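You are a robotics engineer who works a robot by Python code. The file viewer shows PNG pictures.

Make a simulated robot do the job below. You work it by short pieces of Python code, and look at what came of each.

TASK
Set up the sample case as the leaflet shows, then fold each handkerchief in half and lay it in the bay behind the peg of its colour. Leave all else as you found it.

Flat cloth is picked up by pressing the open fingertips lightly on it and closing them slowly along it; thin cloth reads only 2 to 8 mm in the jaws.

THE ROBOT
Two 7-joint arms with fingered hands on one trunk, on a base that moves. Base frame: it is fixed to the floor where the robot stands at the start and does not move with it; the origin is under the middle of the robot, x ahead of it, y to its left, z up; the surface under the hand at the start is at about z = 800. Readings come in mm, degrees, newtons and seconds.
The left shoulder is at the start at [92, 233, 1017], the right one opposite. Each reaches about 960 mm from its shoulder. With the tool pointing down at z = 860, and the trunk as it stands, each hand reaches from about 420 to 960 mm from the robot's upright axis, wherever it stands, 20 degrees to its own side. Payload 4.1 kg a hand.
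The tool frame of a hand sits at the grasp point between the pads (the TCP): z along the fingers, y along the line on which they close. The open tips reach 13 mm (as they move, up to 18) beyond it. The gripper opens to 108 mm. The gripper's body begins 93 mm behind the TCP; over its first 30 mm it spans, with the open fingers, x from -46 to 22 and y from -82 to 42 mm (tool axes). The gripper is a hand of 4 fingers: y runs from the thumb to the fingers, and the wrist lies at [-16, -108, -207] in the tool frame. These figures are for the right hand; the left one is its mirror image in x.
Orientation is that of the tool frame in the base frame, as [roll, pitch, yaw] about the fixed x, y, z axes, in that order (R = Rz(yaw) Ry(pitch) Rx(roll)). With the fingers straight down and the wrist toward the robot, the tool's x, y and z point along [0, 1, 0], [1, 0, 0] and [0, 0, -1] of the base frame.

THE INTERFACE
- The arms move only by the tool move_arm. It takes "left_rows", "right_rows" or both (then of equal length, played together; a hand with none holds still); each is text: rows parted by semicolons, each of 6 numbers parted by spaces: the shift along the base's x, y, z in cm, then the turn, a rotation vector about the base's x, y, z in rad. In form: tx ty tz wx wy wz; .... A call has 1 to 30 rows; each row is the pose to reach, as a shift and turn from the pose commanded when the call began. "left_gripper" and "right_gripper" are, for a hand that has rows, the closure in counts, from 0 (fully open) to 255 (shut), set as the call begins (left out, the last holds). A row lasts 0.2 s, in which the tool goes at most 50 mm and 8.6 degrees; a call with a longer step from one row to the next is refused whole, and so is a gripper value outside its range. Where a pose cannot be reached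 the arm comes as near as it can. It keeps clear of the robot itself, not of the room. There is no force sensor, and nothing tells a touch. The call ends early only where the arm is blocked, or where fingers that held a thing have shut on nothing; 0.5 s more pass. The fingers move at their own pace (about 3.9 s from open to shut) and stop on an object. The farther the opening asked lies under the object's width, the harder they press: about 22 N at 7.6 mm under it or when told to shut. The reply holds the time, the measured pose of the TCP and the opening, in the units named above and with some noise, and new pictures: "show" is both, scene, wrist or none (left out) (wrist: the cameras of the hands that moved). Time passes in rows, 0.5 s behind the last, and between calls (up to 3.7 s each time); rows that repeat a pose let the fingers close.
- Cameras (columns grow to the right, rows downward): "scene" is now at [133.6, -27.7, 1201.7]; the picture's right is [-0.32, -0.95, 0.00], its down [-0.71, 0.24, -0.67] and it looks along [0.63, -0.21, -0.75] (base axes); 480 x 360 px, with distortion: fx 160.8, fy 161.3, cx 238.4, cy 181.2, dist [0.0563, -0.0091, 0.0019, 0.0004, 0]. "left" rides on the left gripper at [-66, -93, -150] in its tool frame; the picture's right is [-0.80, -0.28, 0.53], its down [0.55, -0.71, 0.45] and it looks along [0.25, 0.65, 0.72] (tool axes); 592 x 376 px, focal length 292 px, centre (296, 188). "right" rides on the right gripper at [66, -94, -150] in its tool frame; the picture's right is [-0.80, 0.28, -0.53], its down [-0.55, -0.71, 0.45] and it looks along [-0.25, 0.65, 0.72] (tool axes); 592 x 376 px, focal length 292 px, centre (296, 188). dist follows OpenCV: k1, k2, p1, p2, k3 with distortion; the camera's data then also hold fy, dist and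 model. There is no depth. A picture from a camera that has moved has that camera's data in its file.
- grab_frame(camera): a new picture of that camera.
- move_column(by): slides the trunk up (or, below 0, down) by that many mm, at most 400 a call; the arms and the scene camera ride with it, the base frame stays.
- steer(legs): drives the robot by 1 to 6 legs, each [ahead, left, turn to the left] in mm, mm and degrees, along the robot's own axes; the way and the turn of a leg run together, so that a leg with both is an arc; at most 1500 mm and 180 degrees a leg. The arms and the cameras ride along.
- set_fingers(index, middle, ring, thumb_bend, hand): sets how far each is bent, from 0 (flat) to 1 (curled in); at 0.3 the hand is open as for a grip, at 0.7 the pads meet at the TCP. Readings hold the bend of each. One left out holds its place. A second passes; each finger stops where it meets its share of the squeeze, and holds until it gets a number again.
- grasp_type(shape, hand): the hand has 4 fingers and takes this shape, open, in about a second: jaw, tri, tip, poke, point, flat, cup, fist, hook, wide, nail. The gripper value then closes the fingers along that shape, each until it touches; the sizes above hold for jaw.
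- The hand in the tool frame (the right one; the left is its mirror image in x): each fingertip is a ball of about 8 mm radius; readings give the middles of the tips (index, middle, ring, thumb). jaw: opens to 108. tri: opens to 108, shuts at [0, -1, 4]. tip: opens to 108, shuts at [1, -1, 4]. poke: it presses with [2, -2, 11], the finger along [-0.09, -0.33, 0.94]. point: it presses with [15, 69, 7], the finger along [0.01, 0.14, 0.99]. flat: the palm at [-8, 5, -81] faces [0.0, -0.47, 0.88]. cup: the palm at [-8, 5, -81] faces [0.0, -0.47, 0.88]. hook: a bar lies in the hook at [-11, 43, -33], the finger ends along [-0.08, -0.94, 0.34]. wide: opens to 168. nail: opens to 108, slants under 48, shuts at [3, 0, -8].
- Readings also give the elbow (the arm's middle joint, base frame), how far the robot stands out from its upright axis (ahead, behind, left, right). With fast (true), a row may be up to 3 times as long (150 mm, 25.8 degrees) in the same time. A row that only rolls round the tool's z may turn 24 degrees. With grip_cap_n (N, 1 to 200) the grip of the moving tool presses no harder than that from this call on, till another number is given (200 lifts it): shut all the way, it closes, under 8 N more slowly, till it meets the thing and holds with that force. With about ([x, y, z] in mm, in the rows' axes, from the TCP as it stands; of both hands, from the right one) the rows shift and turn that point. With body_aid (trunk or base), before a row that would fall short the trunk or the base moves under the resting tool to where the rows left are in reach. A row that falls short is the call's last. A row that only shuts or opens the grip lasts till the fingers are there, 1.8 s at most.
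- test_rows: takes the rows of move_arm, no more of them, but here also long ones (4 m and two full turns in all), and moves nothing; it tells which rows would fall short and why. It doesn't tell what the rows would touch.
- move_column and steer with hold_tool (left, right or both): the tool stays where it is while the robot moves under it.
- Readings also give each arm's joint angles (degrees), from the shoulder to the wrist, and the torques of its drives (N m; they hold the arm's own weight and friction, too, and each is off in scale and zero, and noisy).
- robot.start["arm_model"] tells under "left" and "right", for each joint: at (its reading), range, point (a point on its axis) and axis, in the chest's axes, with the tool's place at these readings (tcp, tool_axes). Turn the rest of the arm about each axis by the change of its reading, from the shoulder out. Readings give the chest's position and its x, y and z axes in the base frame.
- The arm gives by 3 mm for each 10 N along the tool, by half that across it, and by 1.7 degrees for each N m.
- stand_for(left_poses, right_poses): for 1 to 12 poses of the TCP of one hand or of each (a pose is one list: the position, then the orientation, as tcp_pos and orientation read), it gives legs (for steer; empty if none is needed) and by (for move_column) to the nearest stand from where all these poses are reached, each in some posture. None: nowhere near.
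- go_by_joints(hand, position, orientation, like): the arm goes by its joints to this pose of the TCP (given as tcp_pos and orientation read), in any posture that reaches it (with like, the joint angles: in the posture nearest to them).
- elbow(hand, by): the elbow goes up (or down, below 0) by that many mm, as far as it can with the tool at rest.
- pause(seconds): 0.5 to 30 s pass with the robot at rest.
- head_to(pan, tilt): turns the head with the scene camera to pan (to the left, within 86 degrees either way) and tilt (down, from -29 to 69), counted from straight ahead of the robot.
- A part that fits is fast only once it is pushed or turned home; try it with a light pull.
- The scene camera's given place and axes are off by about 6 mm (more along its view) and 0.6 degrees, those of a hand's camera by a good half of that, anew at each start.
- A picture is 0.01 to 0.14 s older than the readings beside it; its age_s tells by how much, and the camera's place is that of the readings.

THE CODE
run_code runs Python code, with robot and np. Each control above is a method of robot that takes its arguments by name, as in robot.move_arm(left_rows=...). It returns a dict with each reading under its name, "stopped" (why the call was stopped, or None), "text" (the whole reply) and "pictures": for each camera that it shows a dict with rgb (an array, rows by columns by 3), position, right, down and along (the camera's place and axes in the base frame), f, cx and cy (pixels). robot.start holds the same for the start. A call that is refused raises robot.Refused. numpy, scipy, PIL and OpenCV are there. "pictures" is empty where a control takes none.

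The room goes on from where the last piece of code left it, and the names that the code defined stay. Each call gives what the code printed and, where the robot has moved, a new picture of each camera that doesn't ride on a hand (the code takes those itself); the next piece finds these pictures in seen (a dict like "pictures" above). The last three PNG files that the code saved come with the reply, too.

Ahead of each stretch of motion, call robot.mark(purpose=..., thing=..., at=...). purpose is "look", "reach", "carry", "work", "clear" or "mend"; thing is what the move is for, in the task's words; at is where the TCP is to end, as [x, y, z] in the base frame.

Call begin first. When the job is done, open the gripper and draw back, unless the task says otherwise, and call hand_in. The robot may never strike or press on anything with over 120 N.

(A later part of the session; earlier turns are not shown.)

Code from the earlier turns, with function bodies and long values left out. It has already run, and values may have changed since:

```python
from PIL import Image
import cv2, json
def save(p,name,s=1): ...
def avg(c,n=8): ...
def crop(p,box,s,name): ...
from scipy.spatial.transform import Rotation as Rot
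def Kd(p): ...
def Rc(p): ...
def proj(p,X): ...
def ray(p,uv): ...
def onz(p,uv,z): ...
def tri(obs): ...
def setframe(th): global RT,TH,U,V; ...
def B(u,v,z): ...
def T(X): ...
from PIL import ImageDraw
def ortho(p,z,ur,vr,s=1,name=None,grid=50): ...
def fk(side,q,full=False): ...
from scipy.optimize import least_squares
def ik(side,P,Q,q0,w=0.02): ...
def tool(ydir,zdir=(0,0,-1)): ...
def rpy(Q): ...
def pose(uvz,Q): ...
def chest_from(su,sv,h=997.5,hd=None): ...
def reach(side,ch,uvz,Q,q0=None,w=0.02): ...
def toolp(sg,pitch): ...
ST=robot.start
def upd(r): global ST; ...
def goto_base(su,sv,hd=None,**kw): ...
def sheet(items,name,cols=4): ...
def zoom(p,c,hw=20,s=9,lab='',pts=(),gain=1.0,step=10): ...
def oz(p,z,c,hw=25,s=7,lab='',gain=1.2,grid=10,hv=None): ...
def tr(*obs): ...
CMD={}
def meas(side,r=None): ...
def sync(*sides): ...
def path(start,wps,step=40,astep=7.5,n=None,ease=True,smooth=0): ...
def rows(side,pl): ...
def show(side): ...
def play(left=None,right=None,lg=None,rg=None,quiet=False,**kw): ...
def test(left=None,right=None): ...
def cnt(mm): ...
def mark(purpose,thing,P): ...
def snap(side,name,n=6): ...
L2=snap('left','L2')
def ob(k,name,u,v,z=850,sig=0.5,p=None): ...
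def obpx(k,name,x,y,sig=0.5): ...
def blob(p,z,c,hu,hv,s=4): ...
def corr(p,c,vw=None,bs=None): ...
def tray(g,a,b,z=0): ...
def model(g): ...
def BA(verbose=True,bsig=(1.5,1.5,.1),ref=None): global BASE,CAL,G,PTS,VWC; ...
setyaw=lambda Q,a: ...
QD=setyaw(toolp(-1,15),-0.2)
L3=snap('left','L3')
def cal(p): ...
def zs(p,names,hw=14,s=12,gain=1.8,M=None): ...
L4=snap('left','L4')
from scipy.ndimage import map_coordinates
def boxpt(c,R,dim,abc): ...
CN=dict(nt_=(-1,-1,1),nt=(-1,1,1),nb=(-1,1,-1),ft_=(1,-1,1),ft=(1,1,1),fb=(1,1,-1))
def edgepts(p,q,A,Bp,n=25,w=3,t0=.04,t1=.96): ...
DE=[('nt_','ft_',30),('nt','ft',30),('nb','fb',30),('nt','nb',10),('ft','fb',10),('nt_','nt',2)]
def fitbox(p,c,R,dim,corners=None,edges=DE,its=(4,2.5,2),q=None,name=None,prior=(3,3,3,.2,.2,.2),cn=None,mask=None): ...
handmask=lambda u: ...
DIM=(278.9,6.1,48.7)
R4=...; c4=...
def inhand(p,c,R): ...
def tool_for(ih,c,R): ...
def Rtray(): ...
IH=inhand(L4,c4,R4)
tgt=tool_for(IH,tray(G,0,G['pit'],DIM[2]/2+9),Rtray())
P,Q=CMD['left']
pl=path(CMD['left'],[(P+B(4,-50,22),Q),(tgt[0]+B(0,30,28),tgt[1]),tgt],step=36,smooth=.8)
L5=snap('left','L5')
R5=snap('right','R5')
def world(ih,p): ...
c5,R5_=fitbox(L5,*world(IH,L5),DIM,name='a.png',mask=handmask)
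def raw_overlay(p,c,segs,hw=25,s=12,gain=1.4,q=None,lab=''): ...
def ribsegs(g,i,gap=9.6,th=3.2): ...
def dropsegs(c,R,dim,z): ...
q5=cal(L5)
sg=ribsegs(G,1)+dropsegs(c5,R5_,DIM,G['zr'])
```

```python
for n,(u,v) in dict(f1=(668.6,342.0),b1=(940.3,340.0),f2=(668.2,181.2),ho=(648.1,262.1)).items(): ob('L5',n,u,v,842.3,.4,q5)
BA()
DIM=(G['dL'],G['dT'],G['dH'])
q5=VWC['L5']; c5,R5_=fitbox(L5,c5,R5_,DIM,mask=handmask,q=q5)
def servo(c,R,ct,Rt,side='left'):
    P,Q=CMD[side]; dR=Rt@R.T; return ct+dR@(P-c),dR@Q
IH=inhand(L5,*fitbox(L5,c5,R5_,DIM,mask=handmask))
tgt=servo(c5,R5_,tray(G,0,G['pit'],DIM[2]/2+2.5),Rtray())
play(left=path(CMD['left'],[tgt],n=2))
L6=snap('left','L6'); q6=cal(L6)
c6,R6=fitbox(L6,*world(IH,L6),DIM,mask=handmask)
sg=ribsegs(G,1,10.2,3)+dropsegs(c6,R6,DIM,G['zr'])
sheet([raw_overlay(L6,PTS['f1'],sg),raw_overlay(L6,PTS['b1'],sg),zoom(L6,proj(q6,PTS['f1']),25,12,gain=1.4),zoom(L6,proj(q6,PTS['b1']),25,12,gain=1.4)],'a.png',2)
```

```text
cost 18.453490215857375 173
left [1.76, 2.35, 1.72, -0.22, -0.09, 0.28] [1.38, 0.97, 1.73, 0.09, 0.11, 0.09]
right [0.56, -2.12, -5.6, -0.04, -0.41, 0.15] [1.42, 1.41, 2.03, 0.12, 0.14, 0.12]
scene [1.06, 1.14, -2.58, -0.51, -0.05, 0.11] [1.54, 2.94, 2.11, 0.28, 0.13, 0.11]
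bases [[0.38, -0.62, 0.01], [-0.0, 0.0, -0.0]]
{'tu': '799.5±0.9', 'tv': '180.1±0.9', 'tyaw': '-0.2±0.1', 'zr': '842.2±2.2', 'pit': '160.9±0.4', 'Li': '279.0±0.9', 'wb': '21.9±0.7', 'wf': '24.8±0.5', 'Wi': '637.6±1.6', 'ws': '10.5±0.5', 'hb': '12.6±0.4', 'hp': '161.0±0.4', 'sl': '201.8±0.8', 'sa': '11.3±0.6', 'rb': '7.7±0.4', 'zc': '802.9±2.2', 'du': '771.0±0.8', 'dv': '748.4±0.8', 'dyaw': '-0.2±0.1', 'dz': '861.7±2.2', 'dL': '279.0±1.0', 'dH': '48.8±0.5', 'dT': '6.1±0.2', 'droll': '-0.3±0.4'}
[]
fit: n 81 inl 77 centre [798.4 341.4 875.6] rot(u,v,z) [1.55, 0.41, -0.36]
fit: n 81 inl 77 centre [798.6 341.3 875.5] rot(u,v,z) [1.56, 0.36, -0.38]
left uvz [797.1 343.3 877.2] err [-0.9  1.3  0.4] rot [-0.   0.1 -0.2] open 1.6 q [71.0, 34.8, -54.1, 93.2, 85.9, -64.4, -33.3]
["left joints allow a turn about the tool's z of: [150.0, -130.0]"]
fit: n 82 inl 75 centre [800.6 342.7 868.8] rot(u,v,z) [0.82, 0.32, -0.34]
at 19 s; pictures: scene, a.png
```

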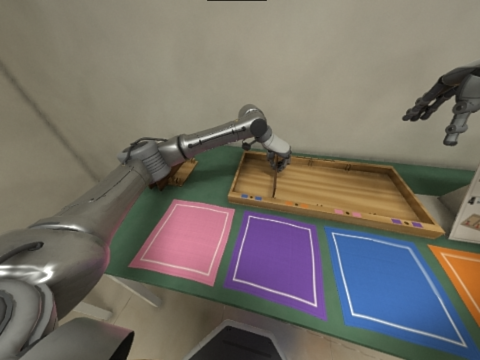

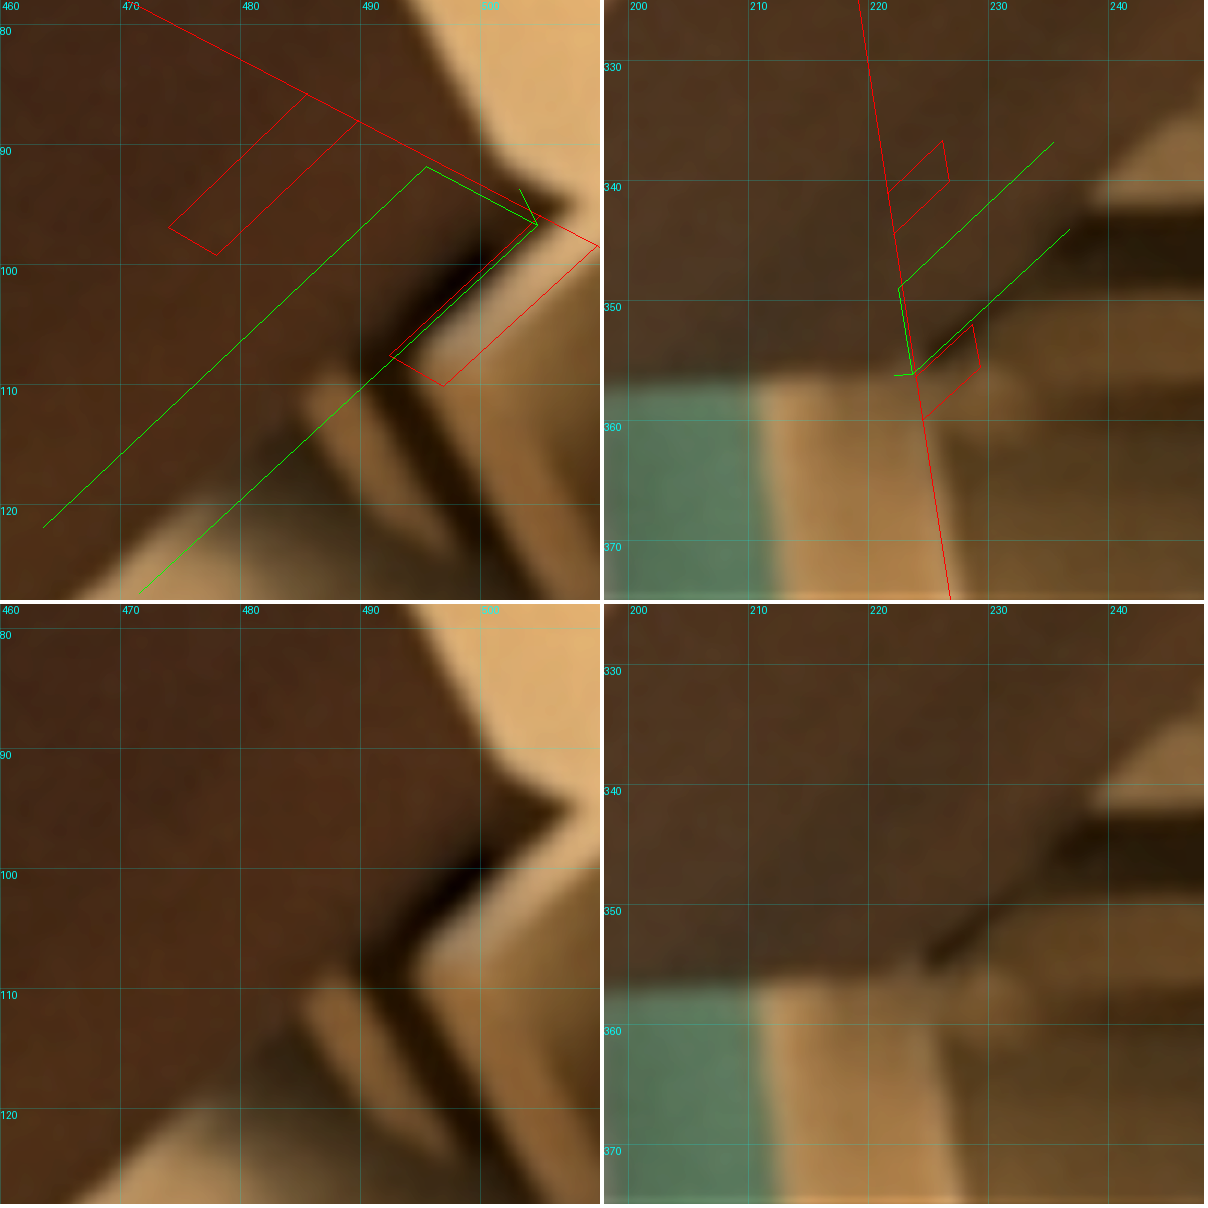

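```python
P,Q=CMD['left']
mark('work','first divider',P+B(0,0,-36))
d=B(-0.7,-1.4,0)
play(left=[(P+d,Q),(P+d+[0,0,-3],Q),(P+d+[0,0,-7],Q),(P+d+[0,0,-10],Q)])
L7=snap('left','L7'); q7=cal(L7)
print('expected',T(world(IH,L7)[0]))
c7,R7=fitbox(L7,*world(IH,L7),DIM,mask=handmask,name='b.png')
sheet([zoom(L7,proj(q7,PTS['f1']),25,12,gain=1.4),zoom(L7,proj(q7,PTS['b1']),25,12,gain=1.4)],'a.png',2)
```

```text
left uvz [796.3 341.5 867.2] err [-1.   0.9  0.4] rot [-0.   0.1 -0.1] open 1.6 q [70.2, 34.4, -54.5, 93.1, 85.1, -63.8, -33.4]
["left joints allow a turn about the tool's z of: [150.0, -130.0]"]
expected [799.5 340.5 859.1]
fit: n 79 inl 73 centre [799.9 341.3 858.9] rot(u,v,z) [0.56, 0.35, -0.38]
at 21 s; pictures: scene, b.png, a.png
```

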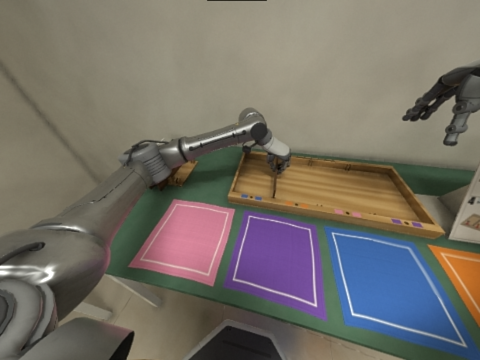

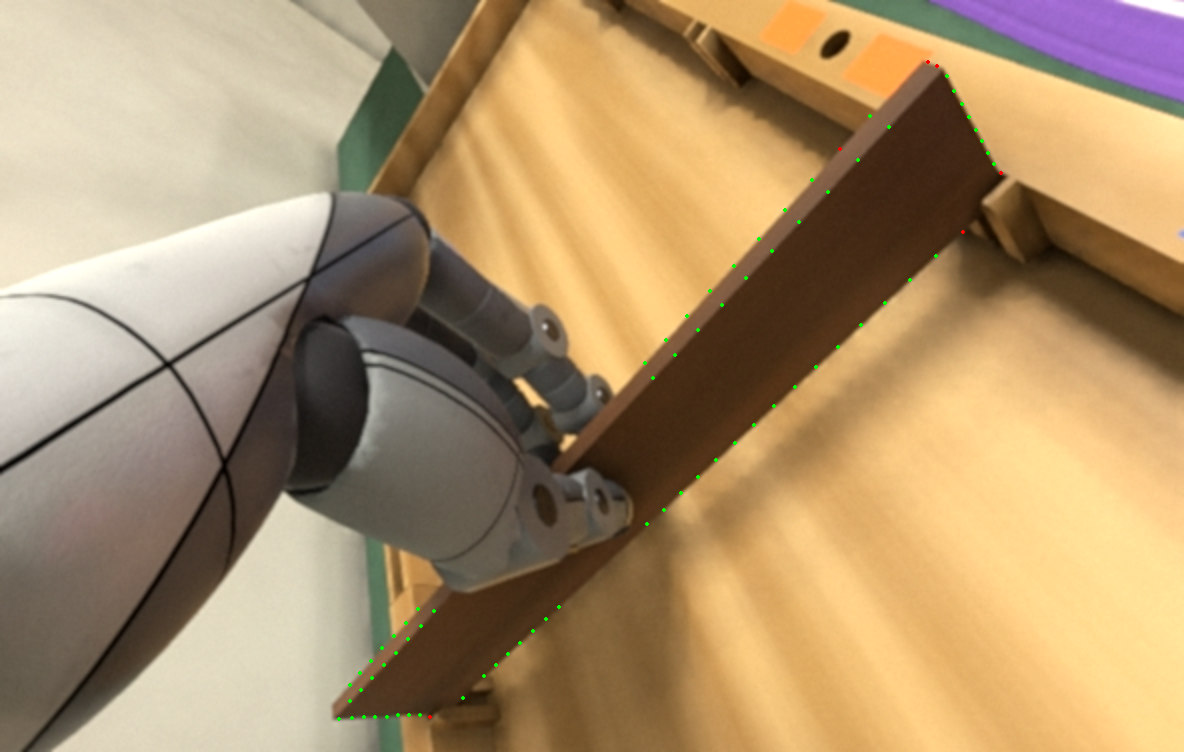

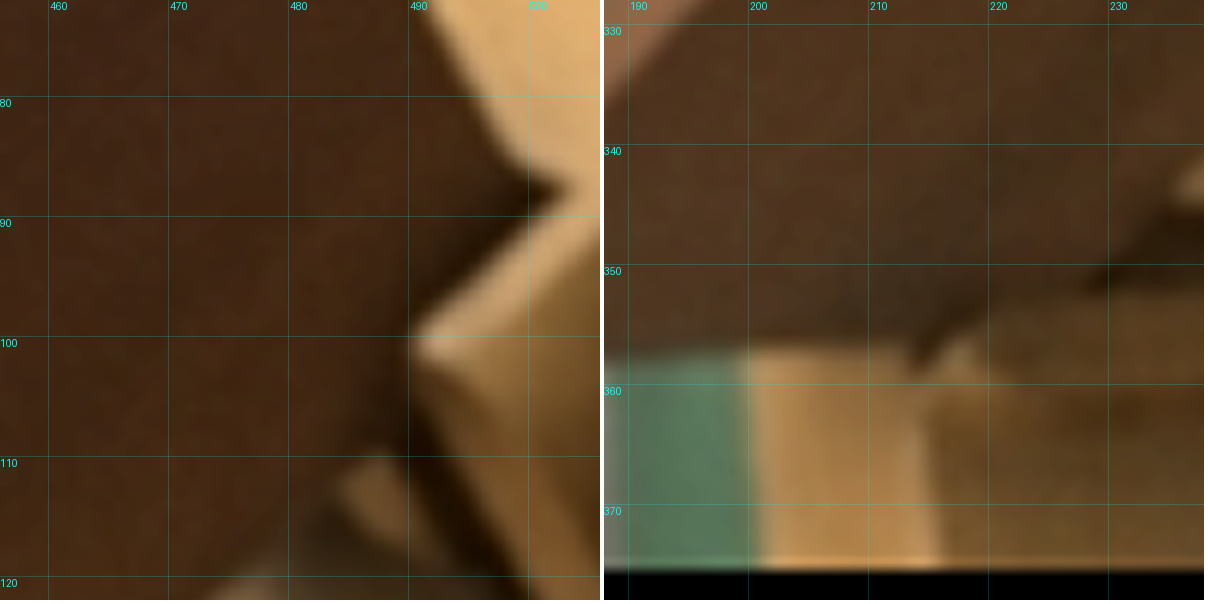

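```python
def zat(q,px,u,v):
    s=least_squares(lambda z:proj(q,B(u,v,z[0]))-px,[810.]); return s.x[0],s.fun
print('floor',zat(VWC['L5'],(513,143.5),668.3,347.2))
P,Q=CMD['left']
play(left=[(P+[0,0,-z],Q) for z in(6,13,19,23,26)])
L8=snap('left','L8'); q8=cal(L8)
print('expected',T(world(IH,L8)[0]),ST['left_joint torques'])
c8,R8=fitbox(L8,*world(IH,L8),DIM,mask=handmask,name='b.png',its=(6,3,2))
```

```text
floor (np.float64(803.5537061758737), array([-3.5,  2. ]))
left uvz [796.5 341.8 844.8] err [-0.8  1.2  4. ] rot [-0.1 -0.2 -0.3] open 1.6 q [68.4, 33.8, -55.3, 92.6, 83.7, -62.3, -34.6]
["left joints allow a turn about the tool's z of: [150.0, -150.0]"]
expected [799.8 340.8 836.7] [21.37, 8.02, 5.63, 1.72, -0.28, -0.31, 0.08]
fit: n 59 inl 53 centre [800.7 342.2 837.3] rot(u,v,z) [-0.87, 0.49, -0.62]
at 22 s; pictures: scene, b.png
```

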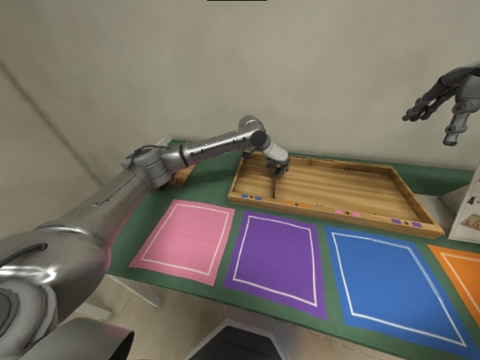

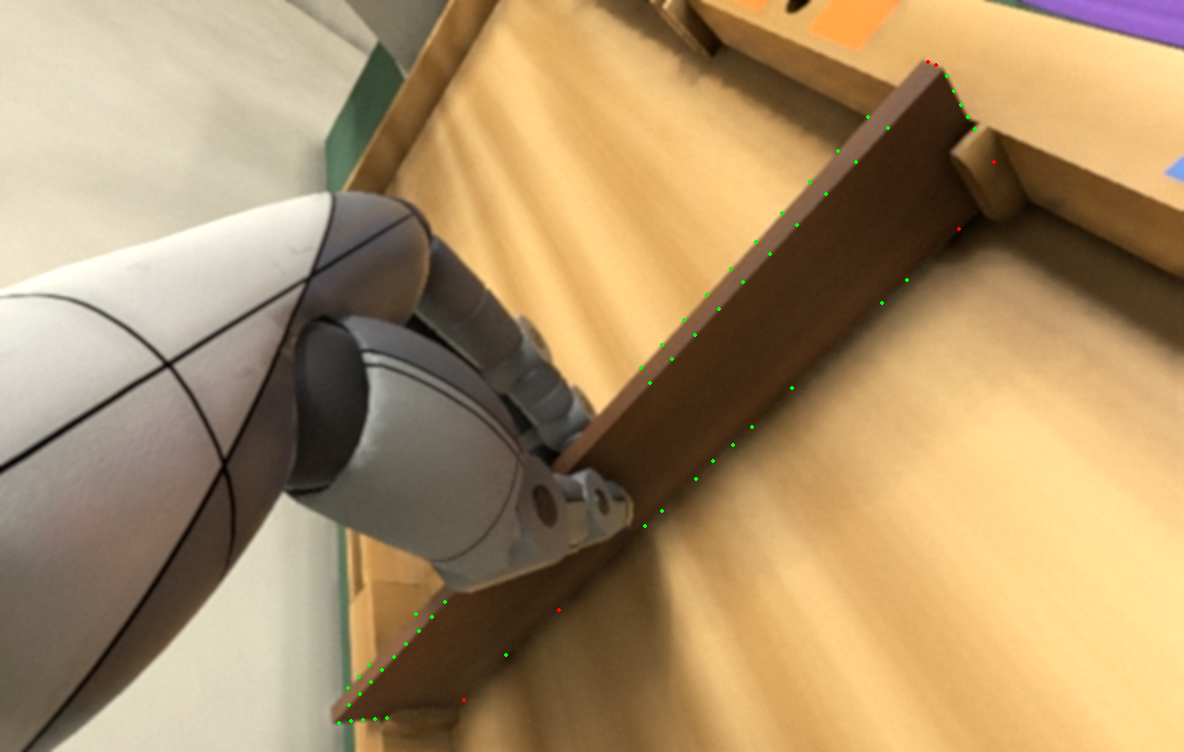

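```python
def onu(p,uv,u):
    v=T(ray(p,uv)); o=T(p['position']); return o+v*(u-o[0])/v[0]
def onv(p,uv,vv):
    v=T(ray(p,uv)); o=T(p['position']); return o+v*(vv-o[1])/v[1]
def ortho_plane(p,O,A,Bv,ar,br,s=5,gain=1.6,grid=5,lab=''):
    a=np.arange(ar[0],ar[1],1/s); b=np.arange(br[1],br[0],-1/s); bb,aa=np.meshgrid(b,a,indexing='ij')
    uv=proj(p,O+aa[...,None]*A+bb[...,None]*Bv).astype(np.float32)
    I=Image.fromarray(np.clip(cv2.remap(p['rgb'],uv[...,0],uv[...,1],cv2.INTER_CUBIC)*float(gain),0,255).astype(np.uint8)); d=ImageDraw.Draw(I,'RGBA')
    for z in np.arange(np.ceil(br[0]/grid)*grid,br[1],grid): y=(br[1]-z)*s; d.line([(0,y),(I.width,y)],fill=(0,255,255,50)); d.text((2,y),str(int(z)),fill=(0,255,255,255))
    g2=grid*4
    for x in np.arange(np.ceil(ar[0]/g2)*g2,ar[1],g2): X=(x-ar[0])*s; d.line([(X,0),(X,I.height)],fill=(0,255,255,50)); d.text((X+2,2),str(int(x)),fill=(0,255,255,255))
    d.text((I.width-70,I.height-14),lab,fill=(255,255,255,255))
    return I
Z=np.array([0,0,1.])
sheet([ortho_plane(q8,B(660.5,0,0),V,Z,(200,440),(795,870),5),ortho_plane(q8,B(0,344.8,0),U,Z,(650,950),(795,870),5,gain=2.2),ortho_plane(VWC['L5'],B(660.5,0,0),V,Z,(200,440),(795,870),5)],'a.png',1)
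```

```text
at 22 s; pictures: a.png
```

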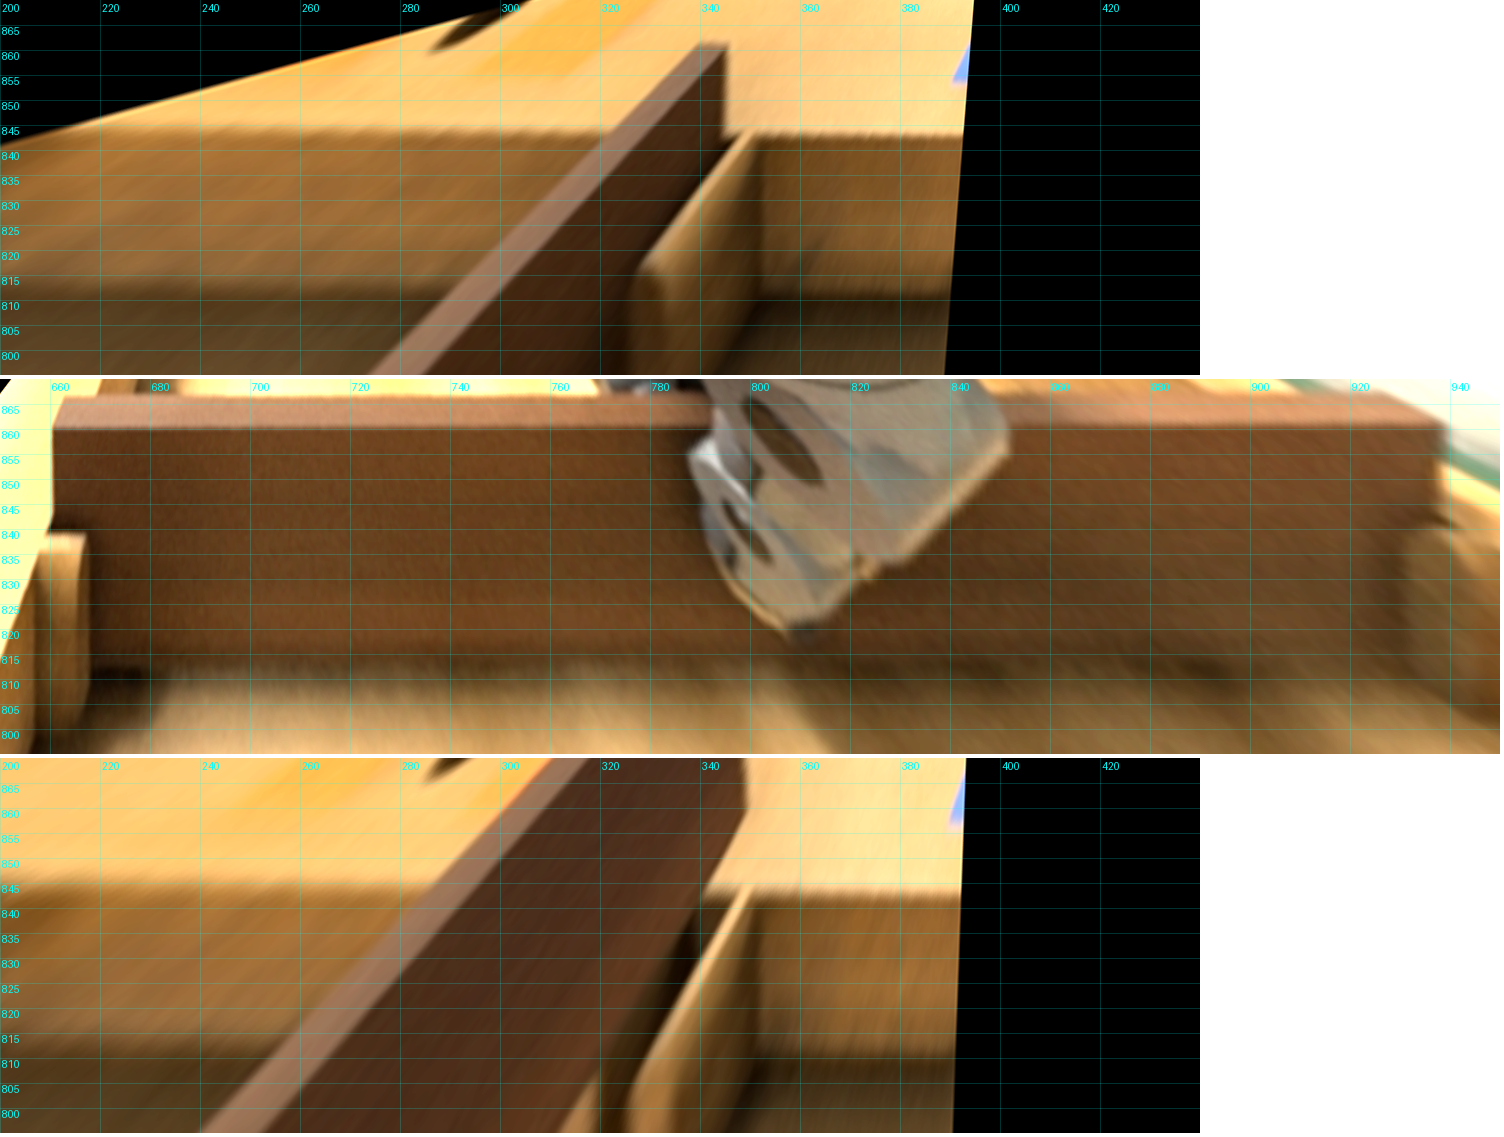

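```python
P,Q=CMD['left']
play(left=[(P+[0,0,-2],Q),(P+[0,0,-4],Q)])
L9=snap('left','L9'); c9,R9=fitbox(L9,*world(IH,L9),DIM,mask=handmask,its=(6,3,2)); print('expected',T(world(IH,L9)[0]),ST['left_joint torques'])
play(left=[(P+[0,0,2],Q),(P+[0,0,6.5],Q)])
L10=snap('left','L10'); c10,R10=fitbox(L10,*world(IH,L10),DIM,mask=handmask,its=(6,3,2)); print('expected',T(world(IH,L10)[0]),ST['left_joint torques'])
sheet([ortho_plane(cal(p),B(660.5,0,0),V,Z,(300,400),(795,870),5) for p in(L8,L9,L10)],'a.png',3)
```

```text
left uvz [796.8 340.9 844. ] err [-0.6  0.4  7.2] rot [-0.2 -0.4 -0.1] open 1.2 q [68.3, 33.7, -55.4, 92.6, 83.2, -62.1, -34.3]
["left joints allow a turn about the tool's z of: [150.0, -150.0]"]
fit: n 65 inl 51 centre [800.2 340.5 836.1] rot(u,v,z) [0.28, 0.87, -1.04]
expected [800.  339.9 835.9] [17.8, 6.48, 2.68, 1.11, 0.15, -1.45, 0.01]
left uvz [796.4 342.  847.2] err [-0.9  1.5 -0.1] rot [-0.   0.1 -0.3] open 2.2 q [68.6, 33.9, -55.1, 92.7, 83.9, -62.8, -34.3]
["left joints allow a turn about the tool's z of: [150.0, -150.0]"]
fit: n 67 inl 63 centre [800.3 342.  839.9] rot(u,v,z) [-2.01, 1.2, -0.56]
expected [799.6 341.1 839.1] [26.47, 8.29, 8.42, 2.36, -0.44, 0.75, 0.09]
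at 24 s; pictures: scene, a.png
```

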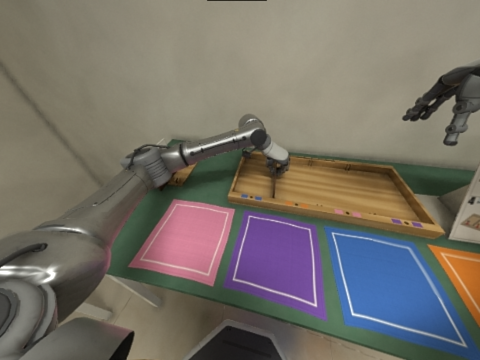

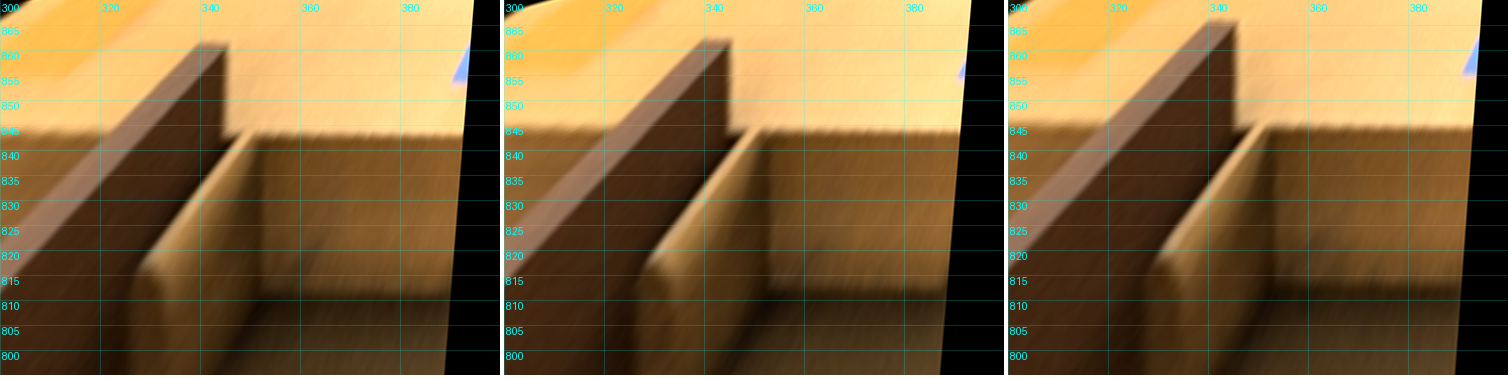

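```python
R10v=snap('right','R10')
its=[ortho_plane(q,tray(G,G['Li']/2,0,0)-B(0,G['tv'],G['zr']),V,Z,(300,390),(795,875),5,lab=k,gain=1.5) for k,q in[('L0',VWC['L0']),('L1',VWC['L1']),('R1',VWC['R1']),('R10',cal(R10v))]]
its+= [ortho_plane(q,B(0,338.3,0),U,Z,(860,950),(795,875),5,lab=k,gain=2) for k,q in[('R10',cal(R10v))]]
its+= [ortho_plane(VWC['L5'],B(0,344.4,0),U,Z,(650,740),(835,915),5,lab='L5',gain=1.5)]
sheet(its,'a.png',3)
for H in(48,48.8,49.5,50.2):
    print(H); fitbox(L5,c5,R5_,(278.5,6.1,H),mask=handmask)
save(R10v,'b.png',2)
```

```text
48
fit: n 82 inl 75 centre [798.5 341.7 876. ] rot(u,v,z) [2.08, 0.41, -0.42]
48.8
fit: n 81 inl 77 centre [798.4 341.5 875.8] rot(u,v,z) [1.46, 0.35, -0.37]
49.5
fit: n 81 inl 81 centre [798.2 341.4 875.5] rot(u,v,z) [0.97, 0.28, -0.3]
50.2
fit: n 81 inl 79 centre [798.1 341.2 875.2] rot(u,v,z) [0.49, 0.21, -0.24]
at 24 s; pictures: a.png, b.png
```

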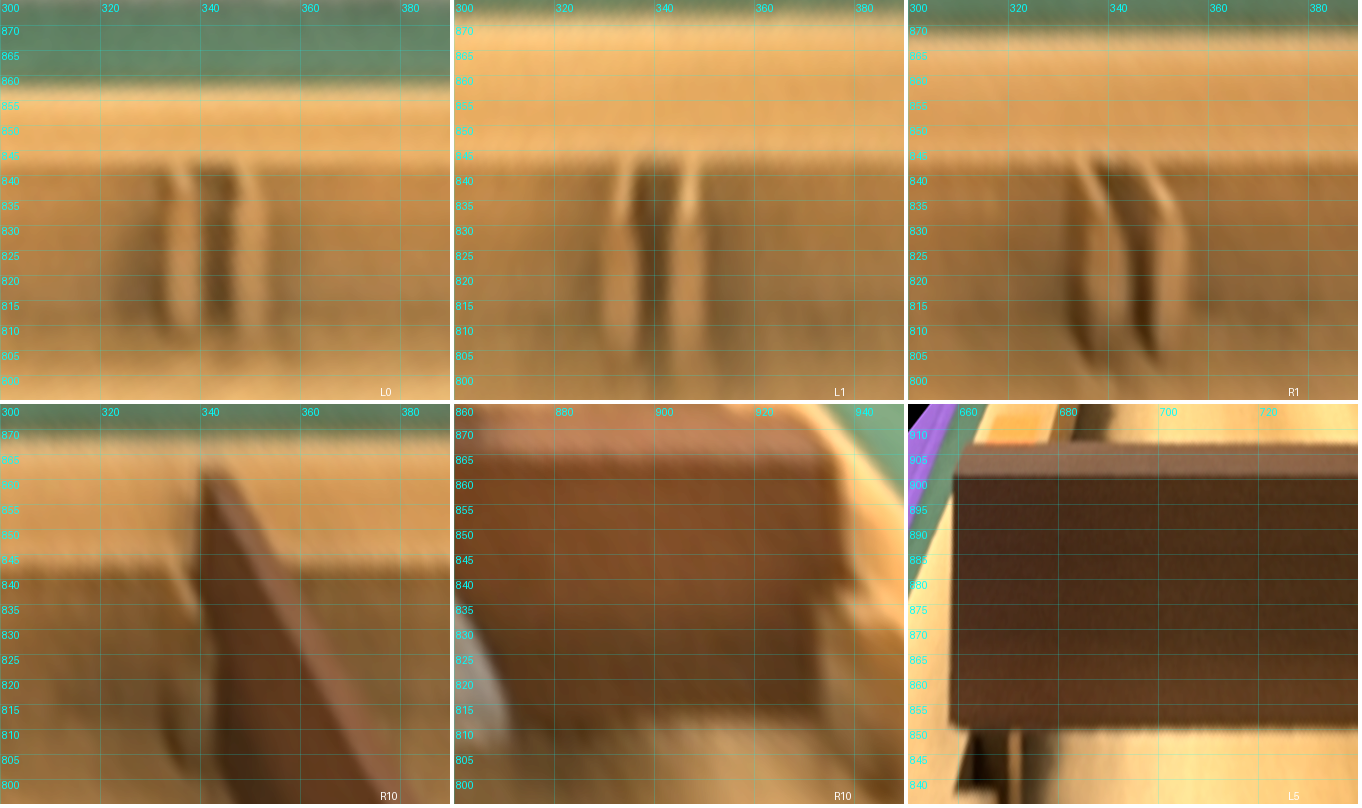

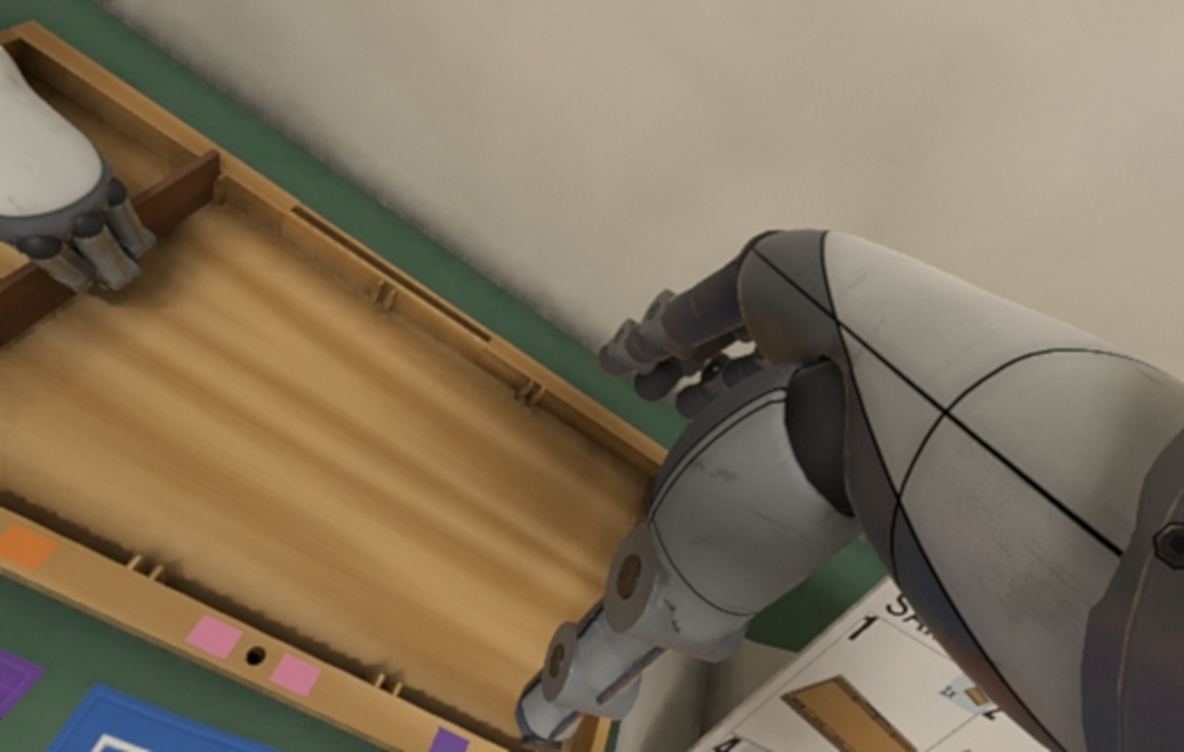

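```python
DIM=(278.5,6.1,49.8)
IH=inhand(L7,*fitbox(L7,c7,R7,DIM,mask=handmask))
play(left=[(P+[0,0,z],Q) for z in(1,-3,-7,-10)])
L11=snap('left','L11'); print(ST['left_joint torques'],ST['left_fingertips'])
play(left=[(P+[0,0,z],Q) for z in(-3,3,6.5)])
L12=snap('left','L12'); print(ST['left_joint torques'])
R12=snap('right','R12')
sheet([ortho_plane(cal(p),B(0,344.8,0),U,Z,(650,950),(800,875),5,gain=2.2,lab=k) for k,p in(('L9',L9),('L10',L10),('L11',L11),('L12',L12))],'a.png',1)
```

```text
fit: n 81 inl 77 centre [799.7 341.4 858.8] rot(u,v,z) [-0.38, 0.35, -0.38]
left uvz [795.8 341.4 839.9] err [-1.5  0.9  9.1] rot [-0.2 -0.4 -0.4] open 3.1 q [67.8, 33.6, -55.4, 92.5, 83.1, -62.0, -34.9]
["left joints allow a turn about the tool's z of: [150.0, -150.0]"]
[15.72, 7.49, 1.74, 0.92, 0.06, -1.48, 0.15] [[-3.0, 6.8, 3.0], [10.6, 6.6, 3.1], [28.3, 4.9, 0.6], [-1.1, -8.7, 3.2]]
left uvz [796.6 341.9 847.8] err [-0.8  1.4  0.5] rot [-0.   0.1 -0.1] open 2.2 q [68.6, 33.8, -55.0, 92.8, 83.7, -62.9, -34.2]
["left joints allow a turn about the tool's z of: [150.0, -150.0]"]
[25.82, 8.15, 8.28, 2.31, -0.46, 0.8, 0.04]
at 26 s; pictures: scene, a.png
```

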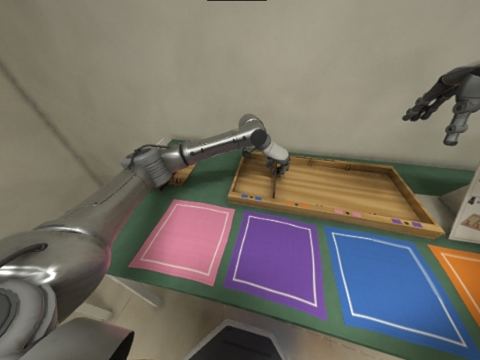

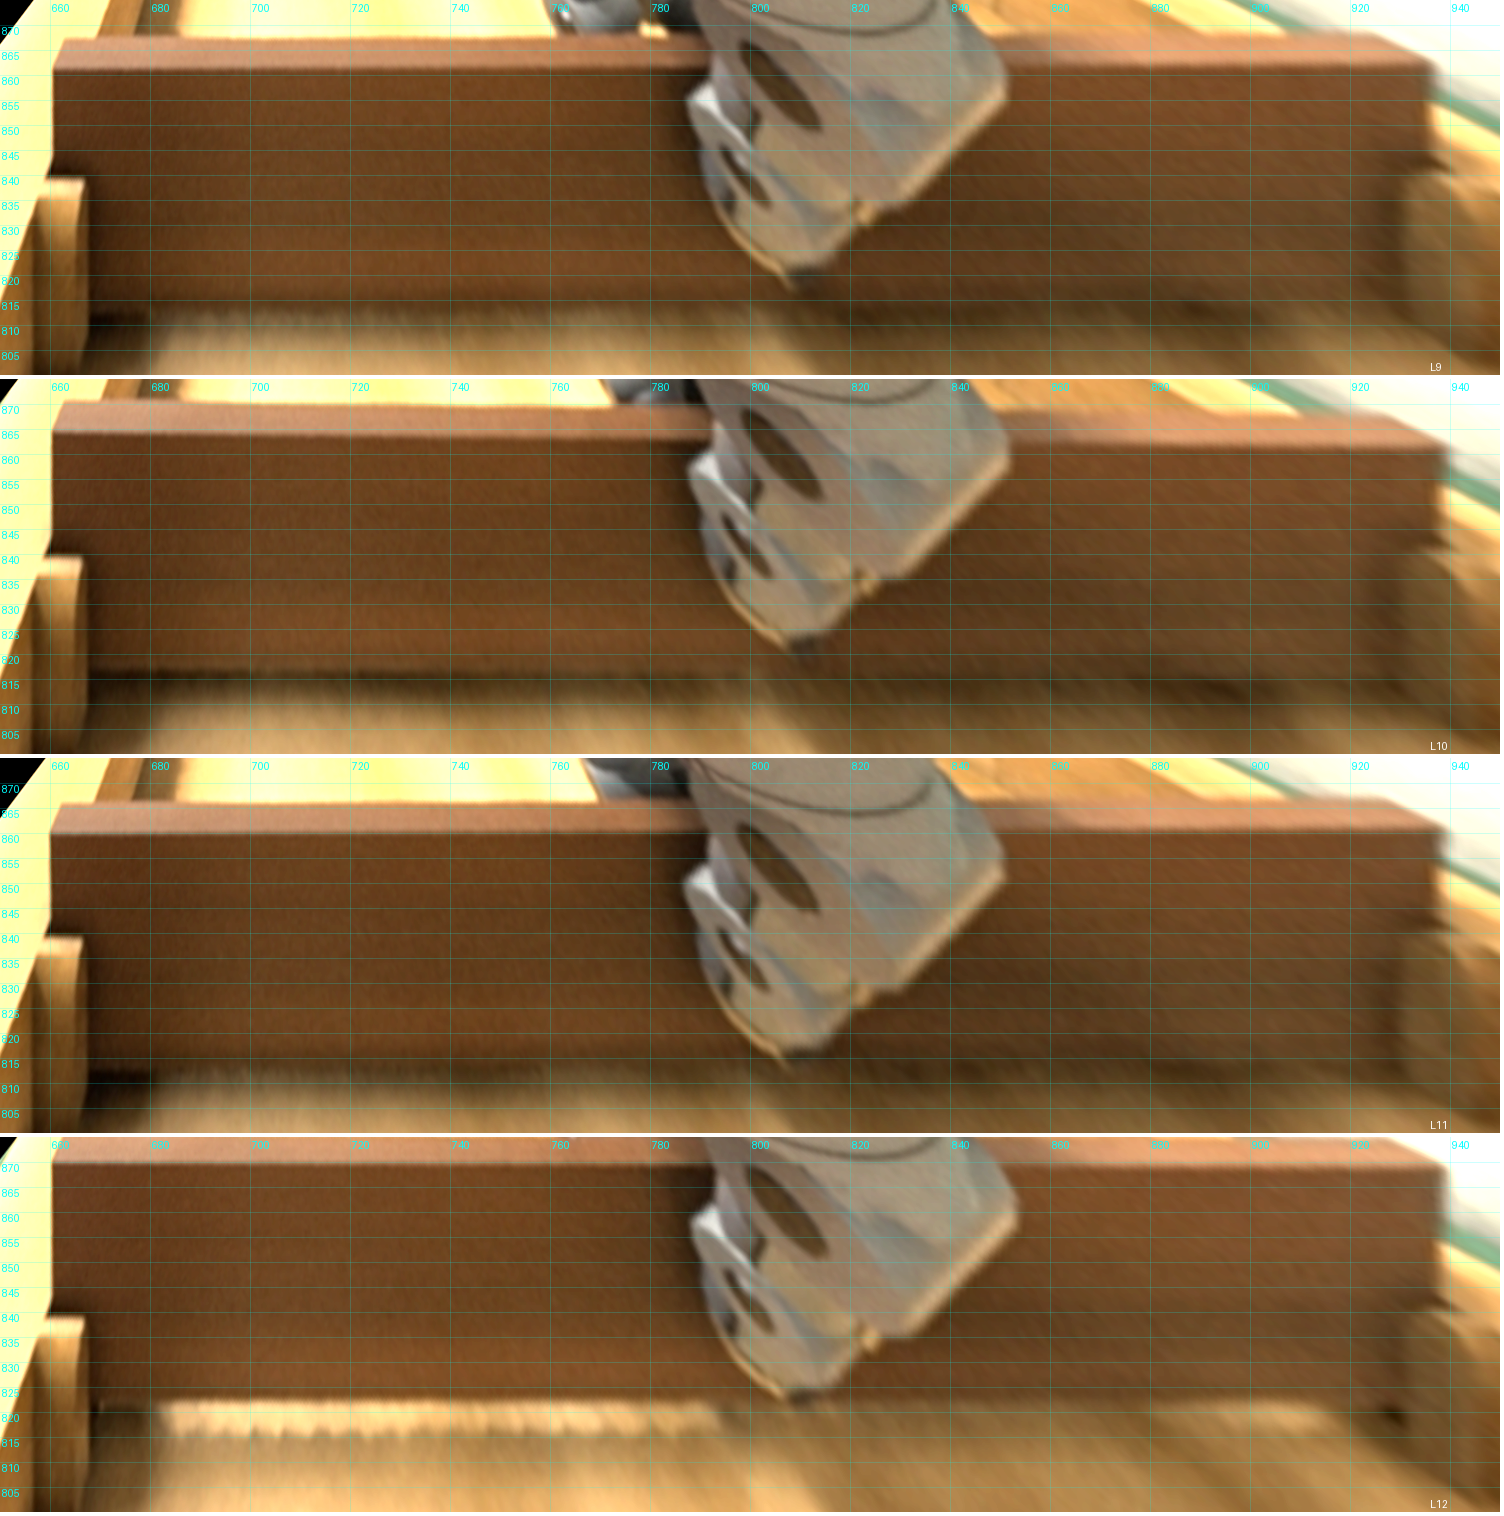

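```python
from scipy.ndimage import gaussian_filter,gaussian_filter1d
def grain(q,z,ur,vr):
    im=np.log(ortho(q,z,ur,vr,2).astype(float).mean(-1)+1); im=gaussian_filter(im,(2,12)); return im-gaussian_filter1d(im,16,axis=0)
for a,b,ur,vr in[('L0','L1',(770,900),(200,330)),('L0','L1',(770,900),(350,420)),('L1','L5',(790,900),(370,430)),('R0','L1',(770,900),(200,320)),('L0','R1',(700,880),(170,290))]:
    zz=np.arange(802,822,.25); cs=[np.corrcoef(grain(VWC[a],z,ur,vr)[20:-20].ravel(),grain(VWC[b],z,ur,vr)[20:-20].ravel())[0,1] for z in zz]
    print(a,b,zz[np.argmax(cs)],round(max(cs),3))
sheet([ortho_plane(cal(p),B(0,338.3,0),U,Z,(720,950),(800,880),5,lab=k,gain=2) for k,p in[('R10',R10v),('R12',R12)]],'a.png',1)
```

```text
L0 L1 808.0 0.315
L0 L1 810.5 0.993
L1 L5 810.75 0.248
R0 L1 804.5 0.32
L0 R1 811.25 0.994
at 26 s; pictures: a.png
```

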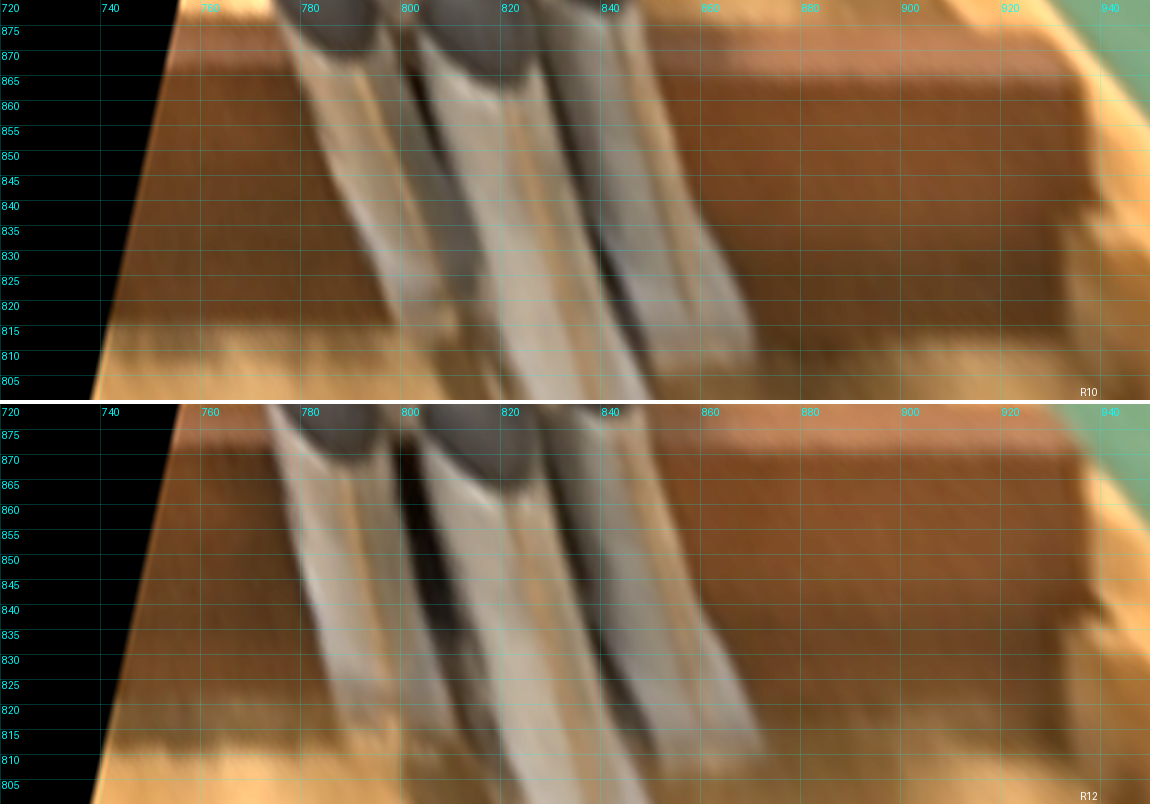

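```python
play(left=[(P+[0,0,z],Q) for z in(1,-3)])
mark('clear','first divider',P+[0,0,60])
play(left=[(P+[0,0,-2],Q)],lg=cnt(19))
S2=snap('scene','S2',10); La=snap('left','La')
Pm,Qm=meas('left')
sheet([ortho_plane(cal(S2),Pm,Qm[:,1],-Qm[:,2],(-160,100),(-20,240),3.5,gain=1.5,grid=10)],'a.png',1)
print(ST['left_fingertips']); save(La,'b.png',2)
```

```text
left uvz [796.4 341.9 839. ] err [-1.   1.4  1.2] rot [-0.  -0.   0.1] open 2.8 q [67.8, 33.6, -55.3, 92.7, 82.9, -62.3, -34.2]
["left joints allow a turn about the tool's z of: [150.0, -150.0]"]
left uvz [796.1 341.8 838.9] err [-1.3  1.3  0.1] rot [-0.   0.1  0.2] open 6.5 q [67.9, 33.6, -55.3, 92.7, 82.9, -62.3, -33.9]
["left joints allow a turn about the tool's z of: [150.0, -150.0]"]
[[-7.0, 9.8, 3.6], [10.9, 8.8, 4.4], [28.1, 7.1, 0.4], [-0.9, -11.2, 2.8]]
at 28 s; pictures: scene, a.png, b.png
```

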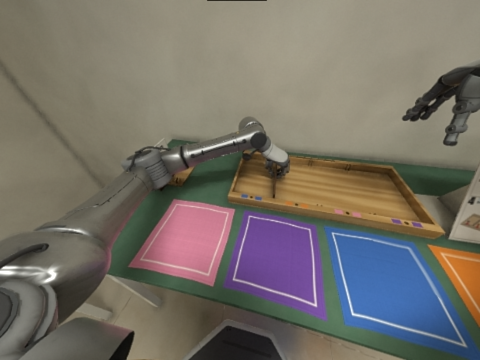

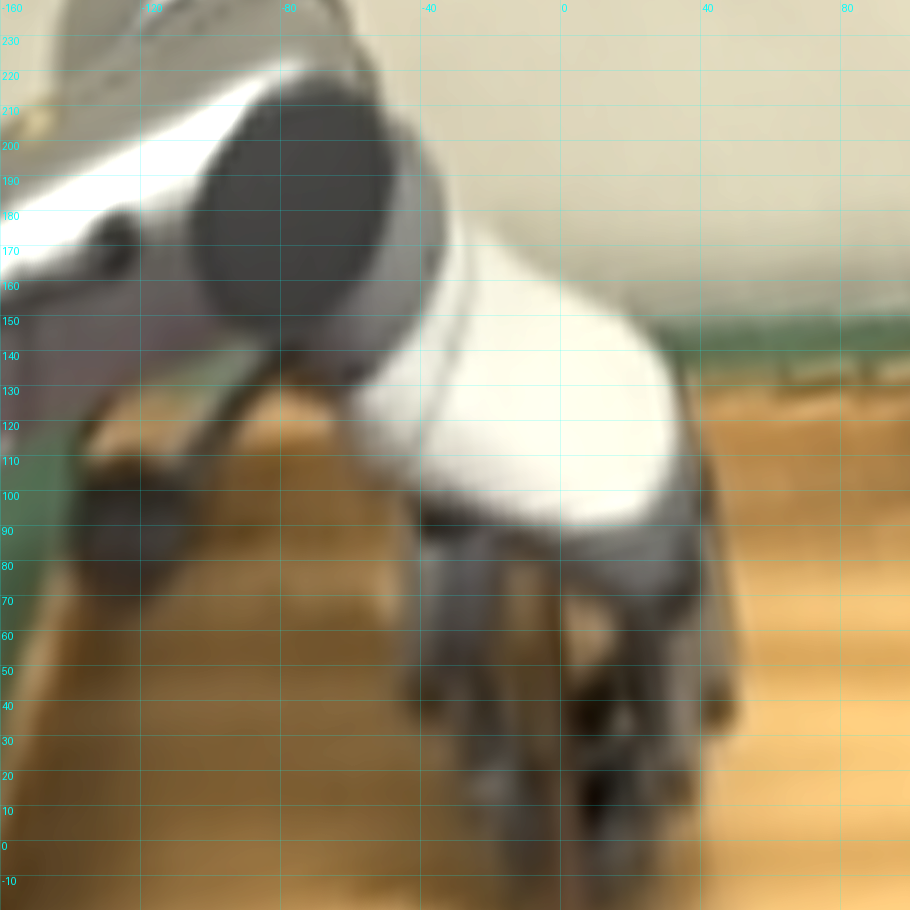

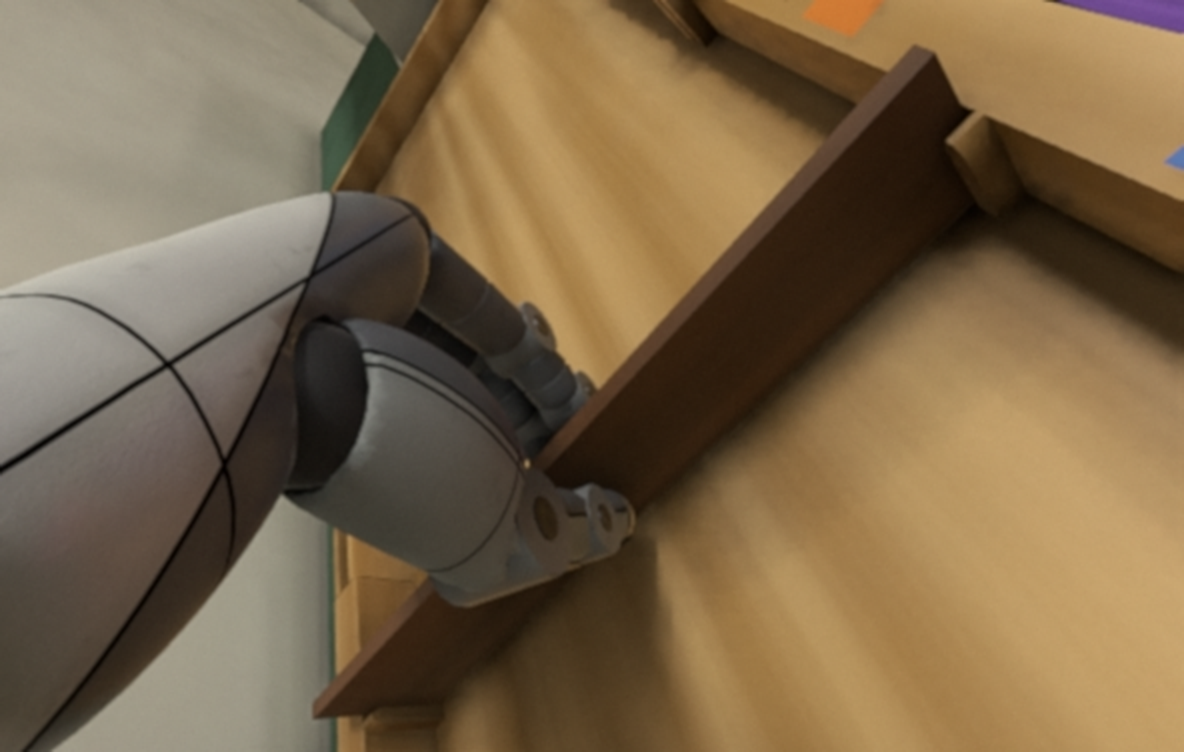

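```python
P,Q=CMD['left']
mark('reach','second divider',B(769,793,845))
pl=[(P+[0,0,2],Q),(P+[0,0,14],Q)]+path((P+[0,0,14],Q),[(P+[0,0,62],Q),(B(772,740,912),QD),(B(770,792,900),QD),(B(770,792,885),QD)],step=42,smooth=.7)
play(left=pl)
Lb=snap('left','Lb'); save(Lb,'b.png',2)
cb,Rb=fitbox(Lb,B(771,793.5,837),Rtray(),DIM,mask=handmask,name='a.png',its=(6,3,2))
```

```text
left uvz [769.2 793.9 885.4] err [-0.8  1.9  0.4] rot [-0.2  0.   0.1] open 21.1 q [50.1, 72.8, -34.1, 85.8, 113.6, -77.2, -75.1]
["left joints allow a turn about the tool's z of: [120.0, -210.0]"]
fit: n 82 inl 78 centre [771.  792.9 837.4] rot(u,v,z) [-0.86, 0.21, -0.2]
at 33 s; pictures: scene, b.png, a.png
```

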